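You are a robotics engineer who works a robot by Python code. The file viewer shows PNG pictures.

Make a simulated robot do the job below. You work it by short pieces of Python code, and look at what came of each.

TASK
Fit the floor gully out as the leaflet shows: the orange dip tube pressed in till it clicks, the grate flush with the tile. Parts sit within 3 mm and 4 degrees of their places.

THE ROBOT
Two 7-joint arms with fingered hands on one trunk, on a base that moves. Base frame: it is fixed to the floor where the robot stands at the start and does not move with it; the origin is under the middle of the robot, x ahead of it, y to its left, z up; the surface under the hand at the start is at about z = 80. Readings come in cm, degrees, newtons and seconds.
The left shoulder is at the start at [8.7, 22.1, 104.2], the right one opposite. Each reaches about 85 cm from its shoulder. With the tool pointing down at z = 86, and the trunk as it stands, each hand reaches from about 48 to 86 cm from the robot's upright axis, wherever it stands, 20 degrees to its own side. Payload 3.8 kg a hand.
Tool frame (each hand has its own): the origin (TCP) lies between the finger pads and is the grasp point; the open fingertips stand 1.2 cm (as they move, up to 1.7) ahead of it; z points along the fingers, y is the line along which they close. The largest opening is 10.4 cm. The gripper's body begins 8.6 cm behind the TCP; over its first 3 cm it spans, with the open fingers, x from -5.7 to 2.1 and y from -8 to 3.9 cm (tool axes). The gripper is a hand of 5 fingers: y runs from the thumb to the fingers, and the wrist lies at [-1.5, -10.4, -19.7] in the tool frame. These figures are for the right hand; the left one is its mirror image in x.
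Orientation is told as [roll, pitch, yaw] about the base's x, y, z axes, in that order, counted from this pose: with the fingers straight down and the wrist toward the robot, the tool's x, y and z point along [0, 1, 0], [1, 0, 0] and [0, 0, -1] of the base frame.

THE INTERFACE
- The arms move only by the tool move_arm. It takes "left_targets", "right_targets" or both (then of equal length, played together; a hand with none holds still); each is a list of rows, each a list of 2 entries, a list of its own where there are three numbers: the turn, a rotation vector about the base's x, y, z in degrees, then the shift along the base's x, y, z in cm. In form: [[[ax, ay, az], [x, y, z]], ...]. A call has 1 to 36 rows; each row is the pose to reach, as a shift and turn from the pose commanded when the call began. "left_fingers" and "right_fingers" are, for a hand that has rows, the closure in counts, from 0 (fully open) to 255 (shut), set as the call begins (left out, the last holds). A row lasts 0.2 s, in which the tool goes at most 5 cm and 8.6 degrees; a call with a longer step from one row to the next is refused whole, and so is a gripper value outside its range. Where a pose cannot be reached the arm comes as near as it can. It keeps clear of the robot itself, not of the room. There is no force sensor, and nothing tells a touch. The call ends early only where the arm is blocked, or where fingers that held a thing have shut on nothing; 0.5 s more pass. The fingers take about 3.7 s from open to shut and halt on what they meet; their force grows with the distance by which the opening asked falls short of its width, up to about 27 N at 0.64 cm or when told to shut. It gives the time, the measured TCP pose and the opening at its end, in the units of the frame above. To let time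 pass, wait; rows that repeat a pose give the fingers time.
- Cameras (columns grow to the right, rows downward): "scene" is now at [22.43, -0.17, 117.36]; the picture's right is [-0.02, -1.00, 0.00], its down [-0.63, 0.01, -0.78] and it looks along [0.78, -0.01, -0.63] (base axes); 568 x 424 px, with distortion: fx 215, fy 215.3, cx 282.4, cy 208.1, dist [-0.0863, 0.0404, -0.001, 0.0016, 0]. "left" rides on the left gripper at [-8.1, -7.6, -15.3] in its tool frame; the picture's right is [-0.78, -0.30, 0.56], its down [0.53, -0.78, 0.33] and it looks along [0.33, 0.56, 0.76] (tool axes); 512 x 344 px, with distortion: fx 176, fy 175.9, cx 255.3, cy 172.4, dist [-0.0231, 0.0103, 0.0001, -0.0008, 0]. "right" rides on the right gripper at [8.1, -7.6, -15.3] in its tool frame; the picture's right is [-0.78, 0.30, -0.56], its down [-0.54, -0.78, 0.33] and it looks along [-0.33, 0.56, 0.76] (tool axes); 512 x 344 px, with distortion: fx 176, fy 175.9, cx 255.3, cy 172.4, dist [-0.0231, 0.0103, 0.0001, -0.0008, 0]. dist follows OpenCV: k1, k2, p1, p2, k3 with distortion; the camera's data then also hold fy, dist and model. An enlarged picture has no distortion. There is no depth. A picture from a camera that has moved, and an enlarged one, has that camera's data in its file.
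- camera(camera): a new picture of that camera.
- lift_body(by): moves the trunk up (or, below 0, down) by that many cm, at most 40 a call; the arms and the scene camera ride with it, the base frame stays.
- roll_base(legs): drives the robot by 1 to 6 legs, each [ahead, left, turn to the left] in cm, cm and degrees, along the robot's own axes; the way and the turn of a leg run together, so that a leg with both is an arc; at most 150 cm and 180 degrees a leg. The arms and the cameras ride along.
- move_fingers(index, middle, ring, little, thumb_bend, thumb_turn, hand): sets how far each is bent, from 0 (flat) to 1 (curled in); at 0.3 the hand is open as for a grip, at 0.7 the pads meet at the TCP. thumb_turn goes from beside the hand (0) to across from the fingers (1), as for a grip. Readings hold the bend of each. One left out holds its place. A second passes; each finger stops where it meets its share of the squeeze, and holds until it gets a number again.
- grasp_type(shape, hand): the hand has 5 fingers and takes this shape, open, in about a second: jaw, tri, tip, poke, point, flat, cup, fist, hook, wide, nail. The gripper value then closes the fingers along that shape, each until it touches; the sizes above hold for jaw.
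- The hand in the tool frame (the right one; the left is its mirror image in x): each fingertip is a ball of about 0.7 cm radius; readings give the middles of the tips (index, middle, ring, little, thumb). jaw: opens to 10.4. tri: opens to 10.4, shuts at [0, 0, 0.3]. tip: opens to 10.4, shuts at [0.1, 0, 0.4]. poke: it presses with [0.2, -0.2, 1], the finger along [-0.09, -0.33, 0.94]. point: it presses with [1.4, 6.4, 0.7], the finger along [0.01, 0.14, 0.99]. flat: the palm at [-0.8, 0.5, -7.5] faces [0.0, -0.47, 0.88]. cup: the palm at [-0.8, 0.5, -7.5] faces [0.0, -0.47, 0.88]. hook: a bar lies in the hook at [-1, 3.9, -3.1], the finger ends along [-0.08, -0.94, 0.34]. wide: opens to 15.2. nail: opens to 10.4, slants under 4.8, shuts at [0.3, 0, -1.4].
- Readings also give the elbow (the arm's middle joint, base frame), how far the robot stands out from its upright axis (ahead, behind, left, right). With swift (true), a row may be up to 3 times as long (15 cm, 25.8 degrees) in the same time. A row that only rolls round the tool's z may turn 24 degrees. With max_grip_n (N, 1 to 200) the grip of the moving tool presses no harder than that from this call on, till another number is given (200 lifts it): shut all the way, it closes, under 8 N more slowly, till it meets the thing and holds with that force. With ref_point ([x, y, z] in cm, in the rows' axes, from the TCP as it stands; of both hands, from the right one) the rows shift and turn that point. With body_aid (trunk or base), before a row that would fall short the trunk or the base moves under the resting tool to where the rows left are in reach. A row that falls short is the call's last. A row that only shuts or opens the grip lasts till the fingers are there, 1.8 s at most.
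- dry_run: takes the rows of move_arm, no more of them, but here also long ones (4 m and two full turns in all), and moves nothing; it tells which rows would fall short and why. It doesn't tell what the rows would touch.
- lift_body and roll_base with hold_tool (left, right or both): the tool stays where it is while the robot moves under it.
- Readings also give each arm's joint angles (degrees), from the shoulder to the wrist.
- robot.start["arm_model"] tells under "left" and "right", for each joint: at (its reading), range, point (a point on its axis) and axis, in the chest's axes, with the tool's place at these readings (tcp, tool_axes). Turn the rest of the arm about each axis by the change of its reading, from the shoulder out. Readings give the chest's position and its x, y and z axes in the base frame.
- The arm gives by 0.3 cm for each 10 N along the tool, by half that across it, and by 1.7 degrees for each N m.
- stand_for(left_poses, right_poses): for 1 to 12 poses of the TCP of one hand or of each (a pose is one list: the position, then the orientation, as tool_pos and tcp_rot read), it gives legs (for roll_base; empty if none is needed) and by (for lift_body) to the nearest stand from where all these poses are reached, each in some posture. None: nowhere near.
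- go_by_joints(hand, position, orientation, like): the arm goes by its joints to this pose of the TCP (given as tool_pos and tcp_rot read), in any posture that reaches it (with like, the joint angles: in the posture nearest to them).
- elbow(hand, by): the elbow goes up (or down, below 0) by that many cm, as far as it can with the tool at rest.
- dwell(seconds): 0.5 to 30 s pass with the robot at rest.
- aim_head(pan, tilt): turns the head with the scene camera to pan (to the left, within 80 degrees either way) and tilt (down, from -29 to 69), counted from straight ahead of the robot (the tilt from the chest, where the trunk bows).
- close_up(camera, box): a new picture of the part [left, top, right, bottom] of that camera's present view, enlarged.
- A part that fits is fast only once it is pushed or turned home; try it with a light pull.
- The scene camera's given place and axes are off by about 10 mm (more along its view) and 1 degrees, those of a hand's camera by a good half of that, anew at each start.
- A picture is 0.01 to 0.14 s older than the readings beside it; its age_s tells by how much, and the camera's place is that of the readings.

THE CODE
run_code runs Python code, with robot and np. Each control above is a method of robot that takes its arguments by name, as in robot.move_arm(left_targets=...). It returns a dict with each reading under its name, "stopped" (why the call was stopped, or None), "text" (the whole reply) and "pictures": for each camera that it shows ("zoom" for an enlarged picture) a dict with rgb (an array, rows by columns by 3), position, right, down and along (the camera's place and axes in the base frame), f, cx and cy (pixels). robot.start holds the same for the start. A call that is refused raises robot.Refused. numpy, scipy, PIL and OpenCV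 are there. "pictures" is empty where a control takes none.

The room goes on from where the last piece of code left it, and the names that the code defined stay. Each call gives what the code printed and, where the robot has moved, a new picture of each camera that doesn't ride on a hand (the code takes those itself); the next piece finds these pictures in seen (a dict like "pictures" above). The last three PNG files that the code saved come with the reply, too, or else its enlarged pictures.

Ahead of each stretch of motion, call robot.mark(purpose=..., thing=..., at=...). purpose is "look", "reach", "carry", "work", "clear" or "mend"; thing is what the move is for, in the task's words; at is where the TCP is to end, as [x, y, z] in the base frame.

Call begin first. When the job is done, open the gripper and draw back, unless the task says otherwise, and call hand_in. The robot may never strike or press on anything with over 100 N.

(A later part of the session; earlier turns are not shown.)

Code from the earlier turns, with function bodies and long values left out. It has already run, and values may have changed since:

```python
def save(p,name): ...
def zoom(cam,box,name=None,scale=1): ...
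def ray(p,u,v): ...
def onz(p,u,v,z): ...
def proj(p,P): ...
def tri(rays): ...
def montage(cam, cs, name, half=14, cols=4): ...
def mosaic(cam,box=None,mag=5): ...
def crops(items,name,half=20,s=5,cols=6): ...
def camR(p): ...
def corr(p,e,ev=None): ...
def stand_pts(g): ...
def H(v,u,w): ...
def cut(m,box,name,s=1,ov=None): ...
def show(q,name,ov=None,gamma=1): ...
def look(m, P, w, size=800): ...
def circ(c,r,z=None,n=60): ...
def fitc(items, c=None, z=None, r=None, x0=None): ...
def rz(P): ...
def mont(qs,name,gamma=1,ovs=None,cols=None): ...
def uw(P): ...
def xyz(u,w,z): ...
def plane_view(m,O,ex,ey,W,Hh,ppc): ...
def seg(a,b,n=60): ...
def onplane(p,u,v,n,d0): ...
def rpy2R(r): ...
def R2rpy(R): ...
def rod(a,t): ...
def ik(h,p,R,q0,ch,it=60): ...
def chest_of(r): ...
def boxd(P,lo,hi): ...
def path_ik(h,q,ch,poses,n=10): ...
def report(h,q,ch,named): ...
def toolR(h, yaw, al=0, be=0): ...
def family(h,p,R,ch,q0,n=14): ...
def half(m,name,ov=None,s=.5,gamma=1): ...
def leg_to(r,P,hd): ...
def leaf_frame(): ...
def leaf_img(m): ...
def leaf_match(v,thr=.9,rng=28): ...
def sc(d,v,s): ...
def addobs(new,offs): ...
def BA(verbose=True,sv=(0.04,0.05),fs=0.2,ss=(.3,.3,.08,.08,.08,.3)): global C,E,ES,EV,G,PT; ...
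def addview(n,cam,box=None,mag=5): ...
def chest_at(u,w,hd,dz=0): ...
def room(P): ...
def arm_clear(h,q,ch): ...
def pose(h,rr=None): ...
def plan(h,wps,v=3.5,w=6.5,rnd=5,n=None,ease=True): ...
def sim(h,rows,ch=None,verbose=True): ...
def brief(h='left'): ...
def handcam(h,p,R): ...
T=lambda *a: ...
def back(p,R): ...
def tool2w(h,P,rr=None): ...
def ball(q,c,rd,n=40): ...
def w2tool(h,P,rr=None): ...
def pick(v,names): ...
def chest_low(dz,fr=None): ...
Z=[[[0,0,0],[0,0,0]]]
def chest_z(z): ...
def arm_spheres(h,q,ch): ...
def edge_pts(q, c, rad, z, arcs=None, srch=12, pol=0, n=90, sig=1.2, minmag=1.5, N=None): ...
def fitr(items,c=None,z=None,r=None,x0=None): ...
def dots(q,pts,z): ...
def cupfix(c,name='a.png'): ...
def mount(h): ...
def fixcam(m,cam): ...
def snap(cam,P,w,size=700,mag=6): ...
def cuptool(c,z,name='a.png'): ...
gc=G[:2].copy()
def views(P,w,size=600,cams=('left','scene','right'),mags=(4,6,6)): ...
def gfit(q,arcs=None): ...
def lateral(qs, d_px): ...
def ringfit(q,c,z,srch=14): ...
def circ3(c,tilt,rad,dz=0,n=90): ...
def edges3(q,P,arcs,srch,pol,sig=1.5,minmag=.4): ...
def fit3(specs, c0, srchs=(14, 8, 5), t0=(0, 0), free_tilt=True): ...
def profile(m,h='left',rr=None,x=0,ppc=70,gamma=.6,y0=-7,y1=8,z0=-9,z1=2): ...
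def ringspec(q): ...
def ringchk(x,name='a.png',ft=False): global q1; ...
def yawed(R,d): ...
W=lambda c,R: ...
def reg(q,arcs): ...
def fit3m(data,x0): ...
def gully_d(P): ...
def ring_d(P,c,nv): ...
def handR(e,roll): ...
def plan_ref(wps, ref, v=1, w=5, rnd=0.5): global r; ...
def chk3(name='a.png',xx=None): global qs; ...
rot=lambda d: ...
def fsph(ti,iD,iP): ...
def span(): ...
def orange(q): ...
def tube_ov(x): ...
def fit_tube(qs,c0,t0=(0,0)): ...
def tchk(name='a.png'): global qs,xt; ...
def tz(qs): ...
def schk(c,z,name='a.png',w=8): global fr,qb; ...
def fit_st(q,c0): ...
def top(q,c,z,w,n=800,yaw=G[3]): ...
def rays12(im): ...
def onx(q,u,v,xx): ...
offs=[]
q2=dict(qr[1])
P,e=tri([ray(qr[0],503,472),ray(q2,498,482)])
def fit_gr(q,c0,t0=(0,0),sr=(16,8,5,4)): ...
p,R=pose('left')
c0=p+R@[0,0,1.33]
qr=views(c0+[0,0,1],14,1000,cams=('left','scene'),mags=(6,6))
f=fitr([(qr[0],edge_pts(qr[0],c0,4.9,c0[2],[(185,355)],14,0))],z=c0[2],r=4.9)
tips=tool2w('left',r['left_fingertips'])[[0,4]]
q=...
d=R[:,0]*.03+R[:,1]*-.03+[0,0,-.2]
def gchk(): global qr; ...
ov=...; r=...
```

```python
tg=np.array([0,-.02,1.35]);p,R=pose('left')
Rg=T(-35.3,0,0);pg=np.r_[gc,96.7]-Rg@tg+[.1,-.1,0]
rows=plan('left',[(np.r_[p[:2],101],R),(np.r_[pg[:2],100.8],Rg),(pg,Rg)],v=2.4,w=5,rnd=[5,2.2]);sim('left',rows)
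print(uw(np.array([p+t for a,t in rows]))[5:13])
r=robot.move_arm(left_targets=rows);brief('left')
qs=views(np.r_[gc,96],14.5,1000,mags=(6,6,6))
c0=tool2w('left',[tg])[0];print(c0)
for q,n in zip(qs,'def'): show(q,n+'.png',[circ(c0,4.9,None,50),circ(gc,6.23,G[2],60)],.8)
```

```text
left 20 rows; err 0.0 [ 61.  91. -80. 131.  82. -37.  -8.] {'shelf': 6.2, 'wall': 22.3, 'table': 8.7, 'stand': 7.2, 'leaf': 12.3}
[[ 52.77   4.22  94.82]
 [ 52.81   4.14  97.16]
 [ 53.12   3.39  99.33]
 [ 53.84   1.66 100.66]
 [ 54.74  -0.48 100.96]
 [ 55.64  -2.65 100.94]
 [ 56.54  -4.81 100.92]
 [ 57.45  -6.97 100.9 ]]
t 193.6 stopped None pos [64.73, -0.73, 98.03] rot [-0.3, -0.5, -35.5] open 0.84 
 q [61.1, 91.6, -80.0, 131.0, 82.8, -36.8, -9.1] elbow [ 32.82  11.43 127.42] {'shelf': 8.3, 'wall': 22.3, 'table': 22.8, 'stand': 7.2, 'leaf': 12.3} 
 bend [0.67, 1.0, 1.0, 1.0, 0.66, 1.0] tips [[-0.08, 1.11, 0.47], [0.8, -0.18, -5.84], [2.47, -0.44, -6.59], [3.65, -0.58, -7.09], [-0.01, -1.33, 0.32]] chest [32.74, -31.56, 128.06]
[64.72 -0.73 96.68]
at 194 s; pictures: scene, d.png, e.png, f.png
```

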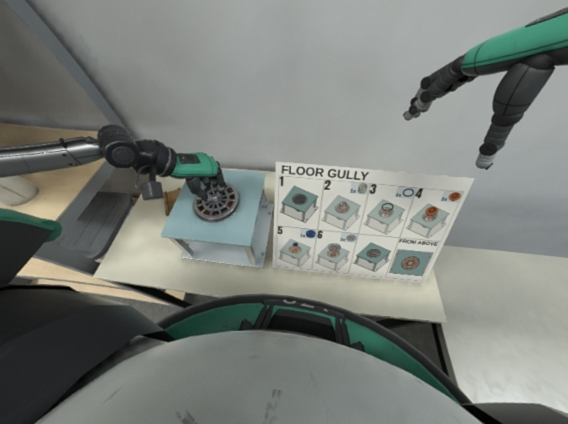

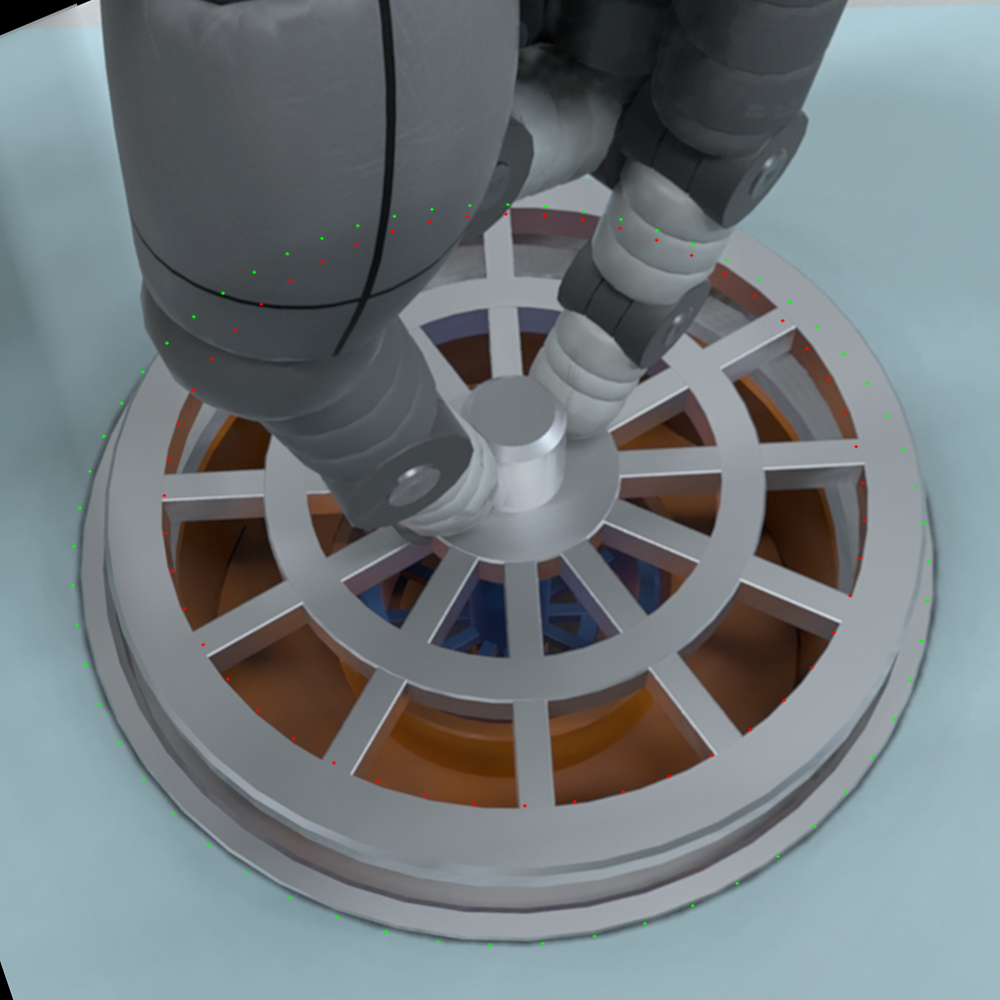

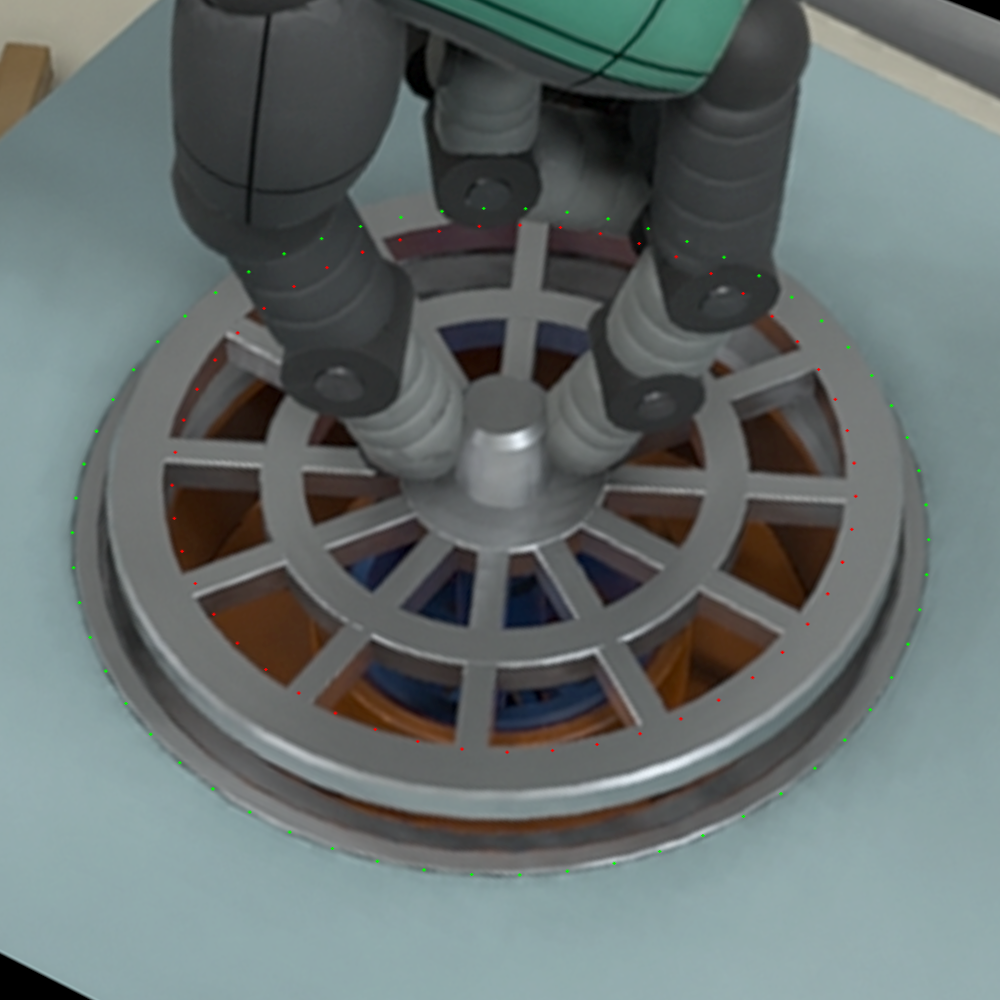

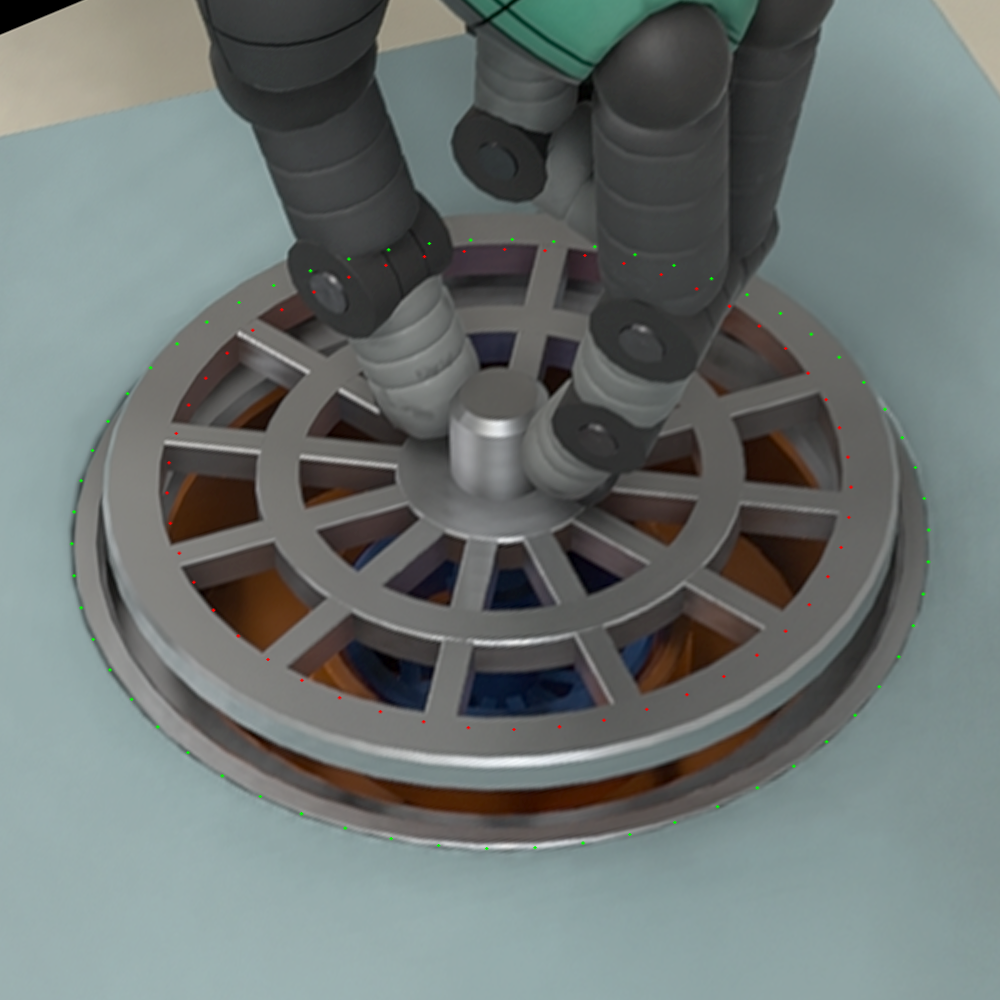

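```python
o,e=lateral(qs,[.10,.07,-.02]);print(o,e)
an=[]
for q,a,b in((qs[1],(165,450),(846,489)),(qs[1],(533,224),(473,744)),(qs[2],(166,431),(838,502)),(qs[2],(553,245),(441,712))):
    v=onz(q,*a,96.7)-onz(q,*b,96.7);an.append(np.degrees(np.arctan2(v[1],v[0]))%30)
print(an);da=float(np.clip(G[3]-np.mean(an),-3,3));da=round(da,2) if abs(da)>.7 else 0
d=np.r_[-o,0]
rows=[[[0,0,da*k],(d*k+[0,0,-z]).round(3).tolist()] for k,z in((.7,.12),(1,.3),(1,.55),(1,.8),(1,1.0),(1,1.17))]
r=robot.move_arm(left_targets=rows);brief('left')
qs=views(np.r_[gc,95.6],14.5,1000,mags=(6,6,6))
print(reg(qs[0],[(170,360),(0,45)]),reg(qs[1],[(150,360),(0,30)]),reg(qs[2],[(130,360),(0,30)]))
for q,n in zip(qs,'def'): show(q,n+'.png',[circ(gc,4.88,G[2],50),circ(gc,6.23,G[2],60)],.8)
```

```text
[-0.02 -0.12] [ 0.01 -0.01  0.01]
[np.float64(17.340547981783686), np.float64(16.483621871485134), np.float64(17.10816439822713), np.float64(16.18420150350491)]
t 195.0 stopped None pos [64.86, -0.59, 96.89] rot [-0.4, -0.5, -36.7] open 0.83 
 q [60.0, 90.6, -80.7, 129.4, 83.3, -35.6, -11.8] elbow [ 32.92  11.2  126.94] {'shelf': 8.1, 'wall': 22.1, 'table': 21.7, 'stand': 6.1, 'leaf': 12.2} 
 bend [0.67, 1.0, 1.0, 1.0, 0.66, 1.0] tips [[-0.08, 1.11, 0.47], [0.8, -0.18, -5.84], [2.47, -0.44, -6.59], [3.65, -0.58, -7.09], [-0.01, -1.33, 0.32]] chest [32.75, -31.58, 128.07]
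[ 0.07 -0.09  0.01 60.  ] [ 0.02  0.    0.01 63.  ] [ 0.02 -0.01  0.02 69.  ]
at 195 s; pictures: scene, d.png, e.png, f.png
```

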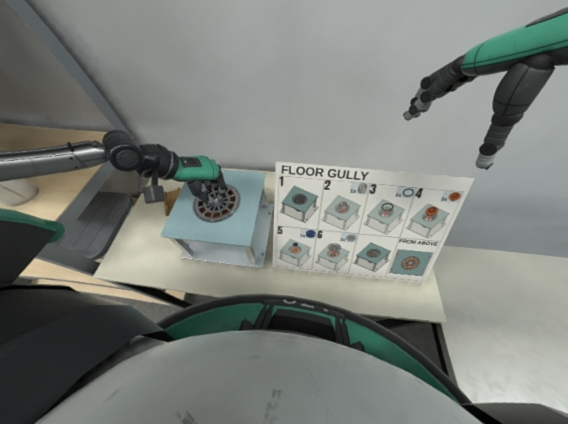

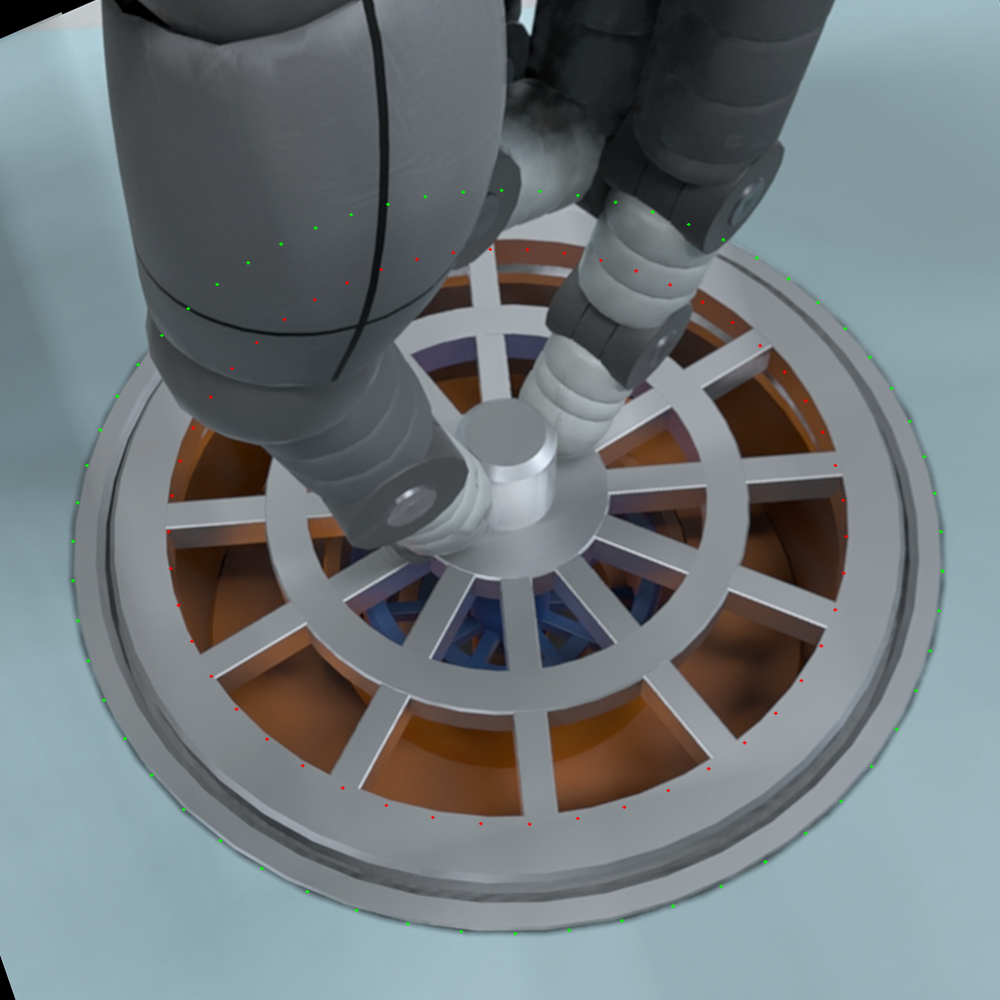

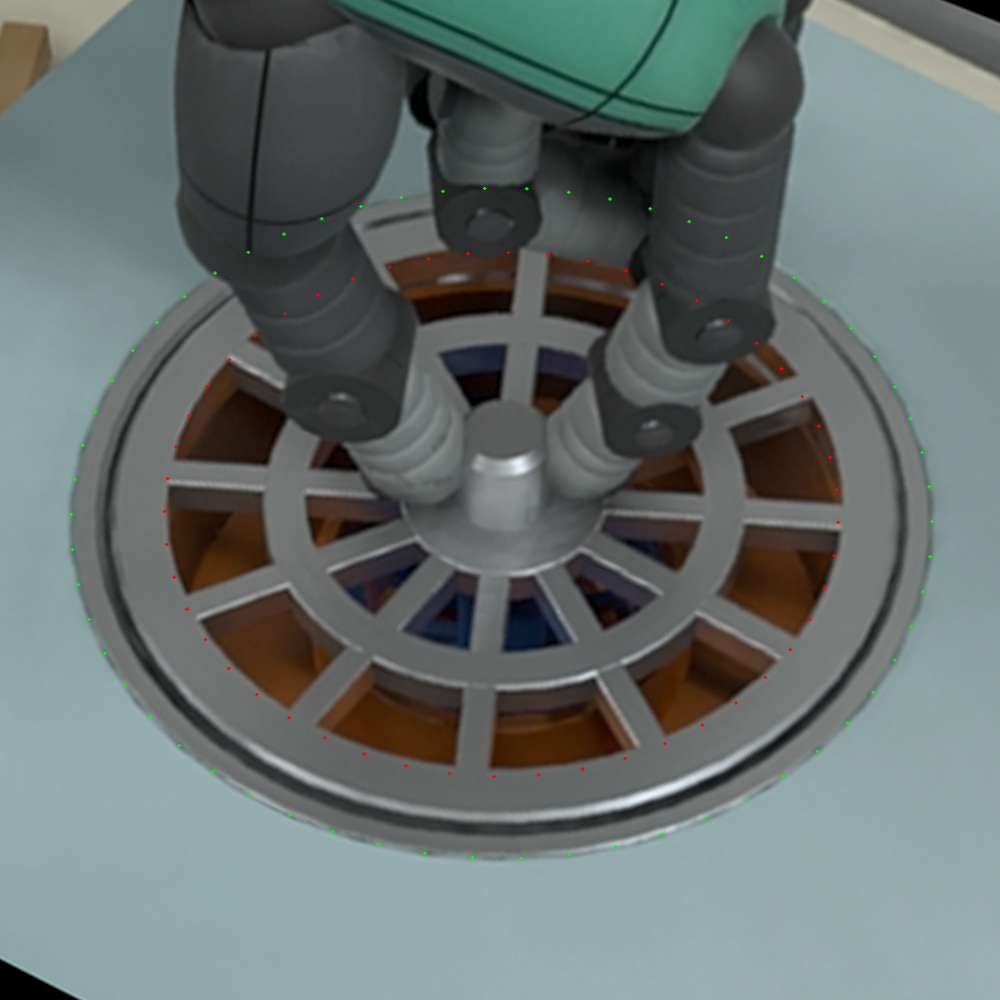

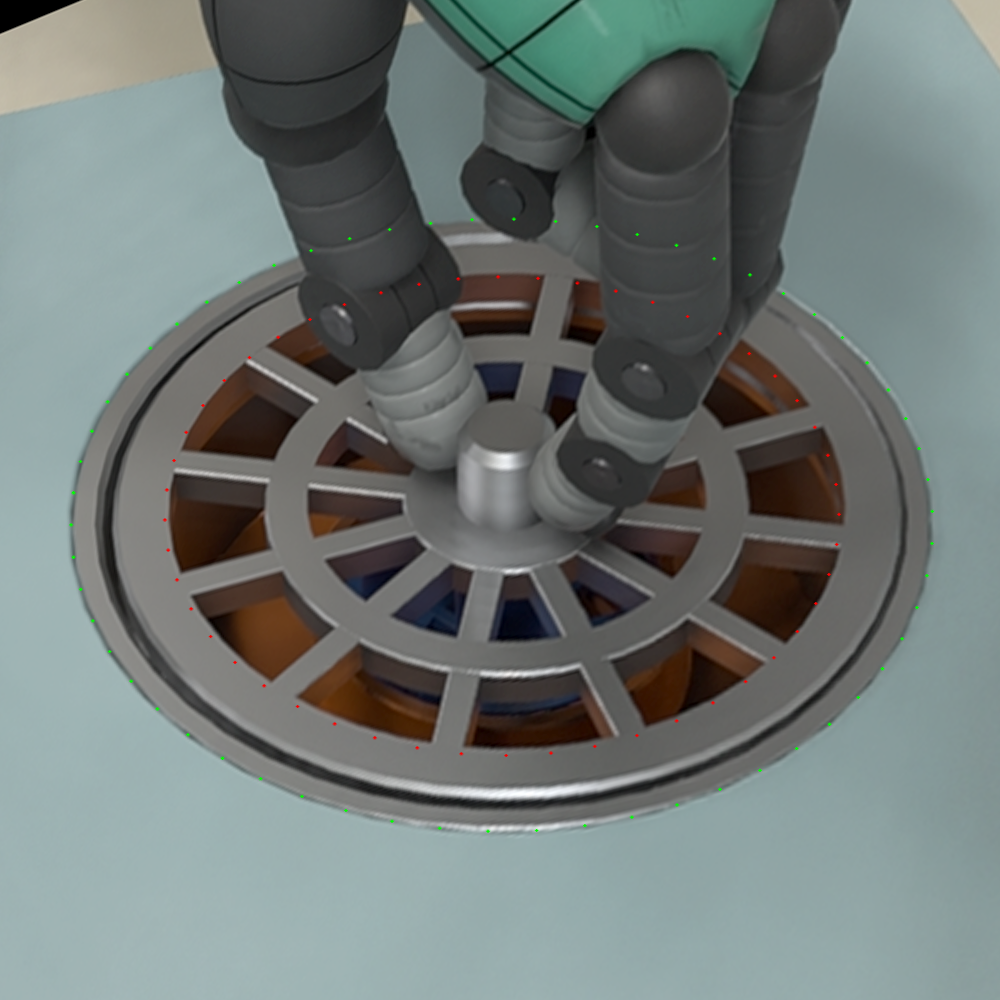

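```python
p,R=pose('left');pe=np.array([63.5,1.0,111.])
robot.mark(purpose='clear',thing='grate',at=pe.tolist())
r=robot.move_arm(left_targets=Z,left_fingers=205);print(r['left_opening'])
p,R=pose('left')
rows=plan('left',[(p+[0,0,5],R),(pe,R)],v=2.6,w=5,rnd=2);sim('left',rows)
r=robot.move_arm(left_targets=rows,left_fingers=0);brief('left')
qs=views(np.r_[gc,95.6],14.5,1000,mags=(6,6,6))
print([reg(q,[(0,360)]) for q in qs])
print(fit3([(q,3.5,0,None,0) for q in qs],np.r_[gc,G[2]],srchs=(8,5,4)))
print(fit3([(q,4.88,0,[(180,360)],1) for q in qs]+[(q,4.88,0,[(0,180)],1) for q in qs],np.r_[gc,G[2]],srchs=(10,6,4)))
for q,n in zip(qs,'def'): show(q,n+'.png',[],.8)
```

```text
1.91
left 8 rows; err 0.0 [ 73. 100. -67. 134. 105. -55. -16.] {'shelf': 8.3, 'wall': 22.2, 'table': 22.4, 'stand': 6.9, 'leaf': 12.2}
t 198.7 stopped None pos [63.51, 1.11, 110.88] rot [-0.4, -0.6, -36.7] open 9.13 
 q [77.1, 99.4, -71.3, 133.7, 104.8, -55.1, -16.3] elbow [ 28.88  11.67 129.17] {'shelf': 11.1, 'wall': 23.0, 'table': 35.8, 'stand': 20.2, 'leaf': 18.6} 
 bend [0.31, 0.93, 0.95, 0.96, 0.34, 0.98] tips [[0.01, 5.75, 0.27], [0.84, -0.39, -4.86], [2.46, -0.71, -5.64], [3.67, -0.74, -6.2], [-0.02, -5.87, 0.25]] chest [32.69, -31.75, 128.22]
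[array([ 0.03, -0.19,  0.01, 90.  ]), array([ 0.02, -0.02,  0.02, 90.  ]), array([ 0.04, -0.07,  0.03, 90.  ])]
(array([64.66, -0.53, 95.6 ,  0.25, -0.18]), 0.01, 247)
(array([64.66, -0.53, 95.64, -0.03, -0.09]), 0.008, 237)
at 200 s; pictures: scene, d.png, e.png, f.png
```

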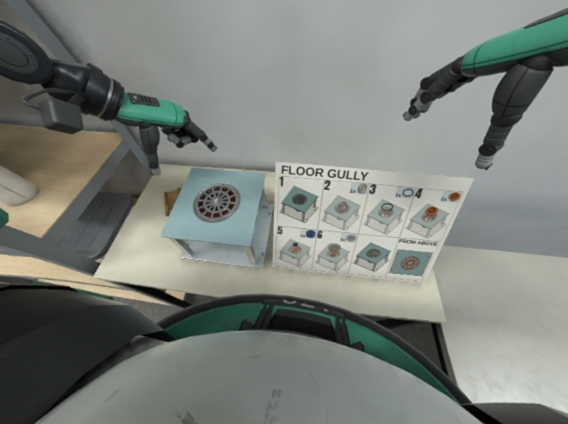

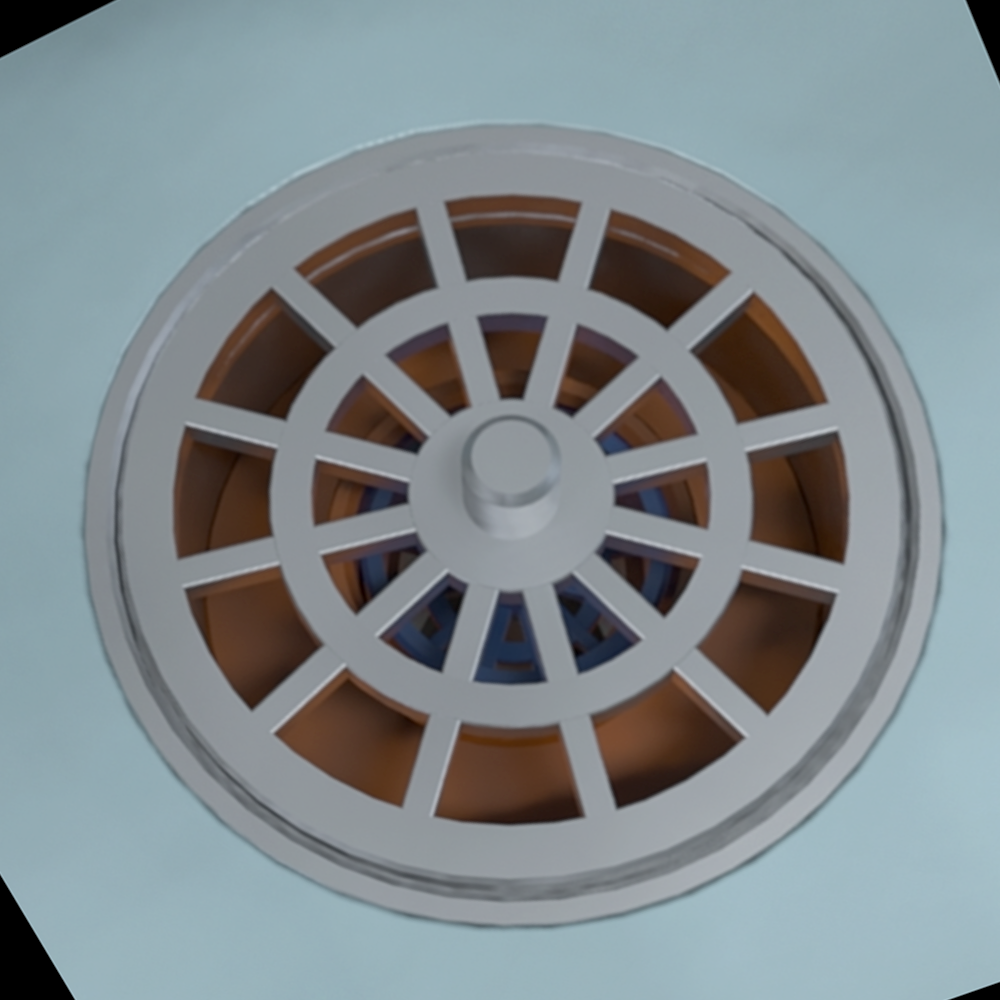

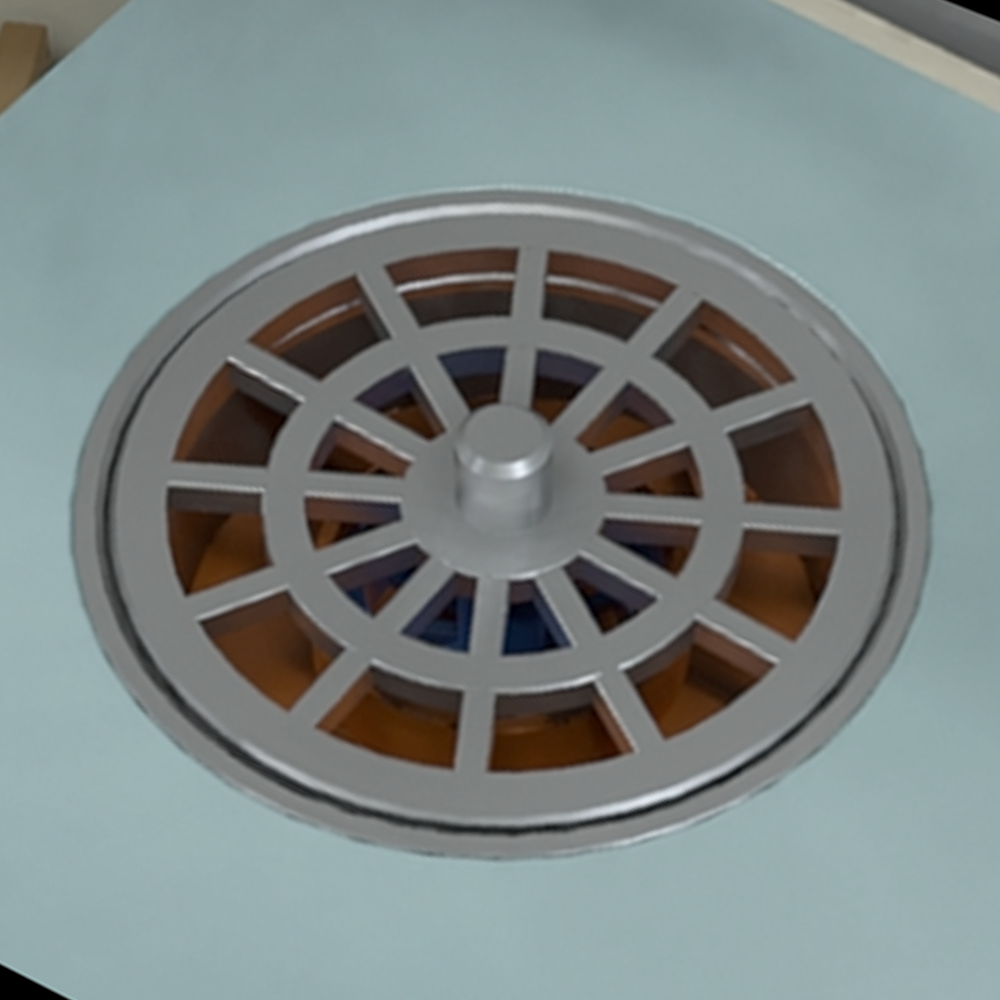

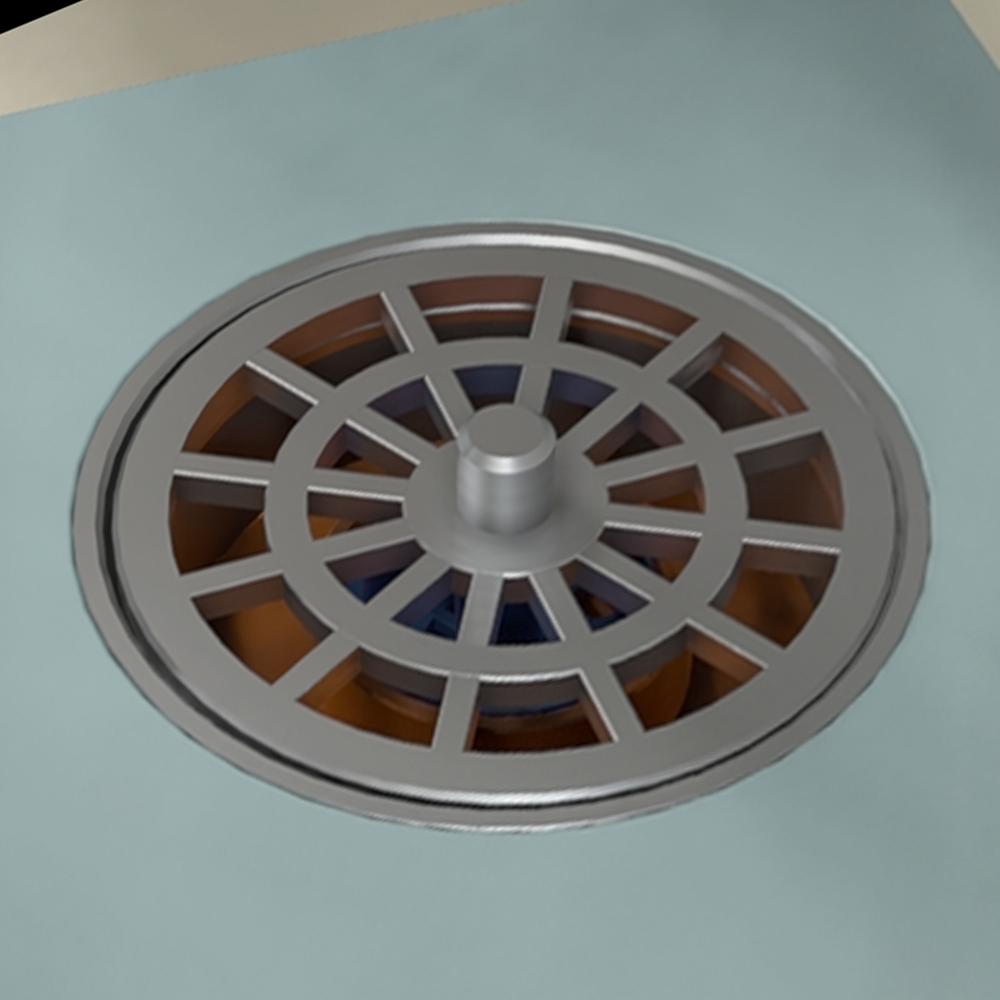

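Request:
hand_in()

```text
Handed in.
```

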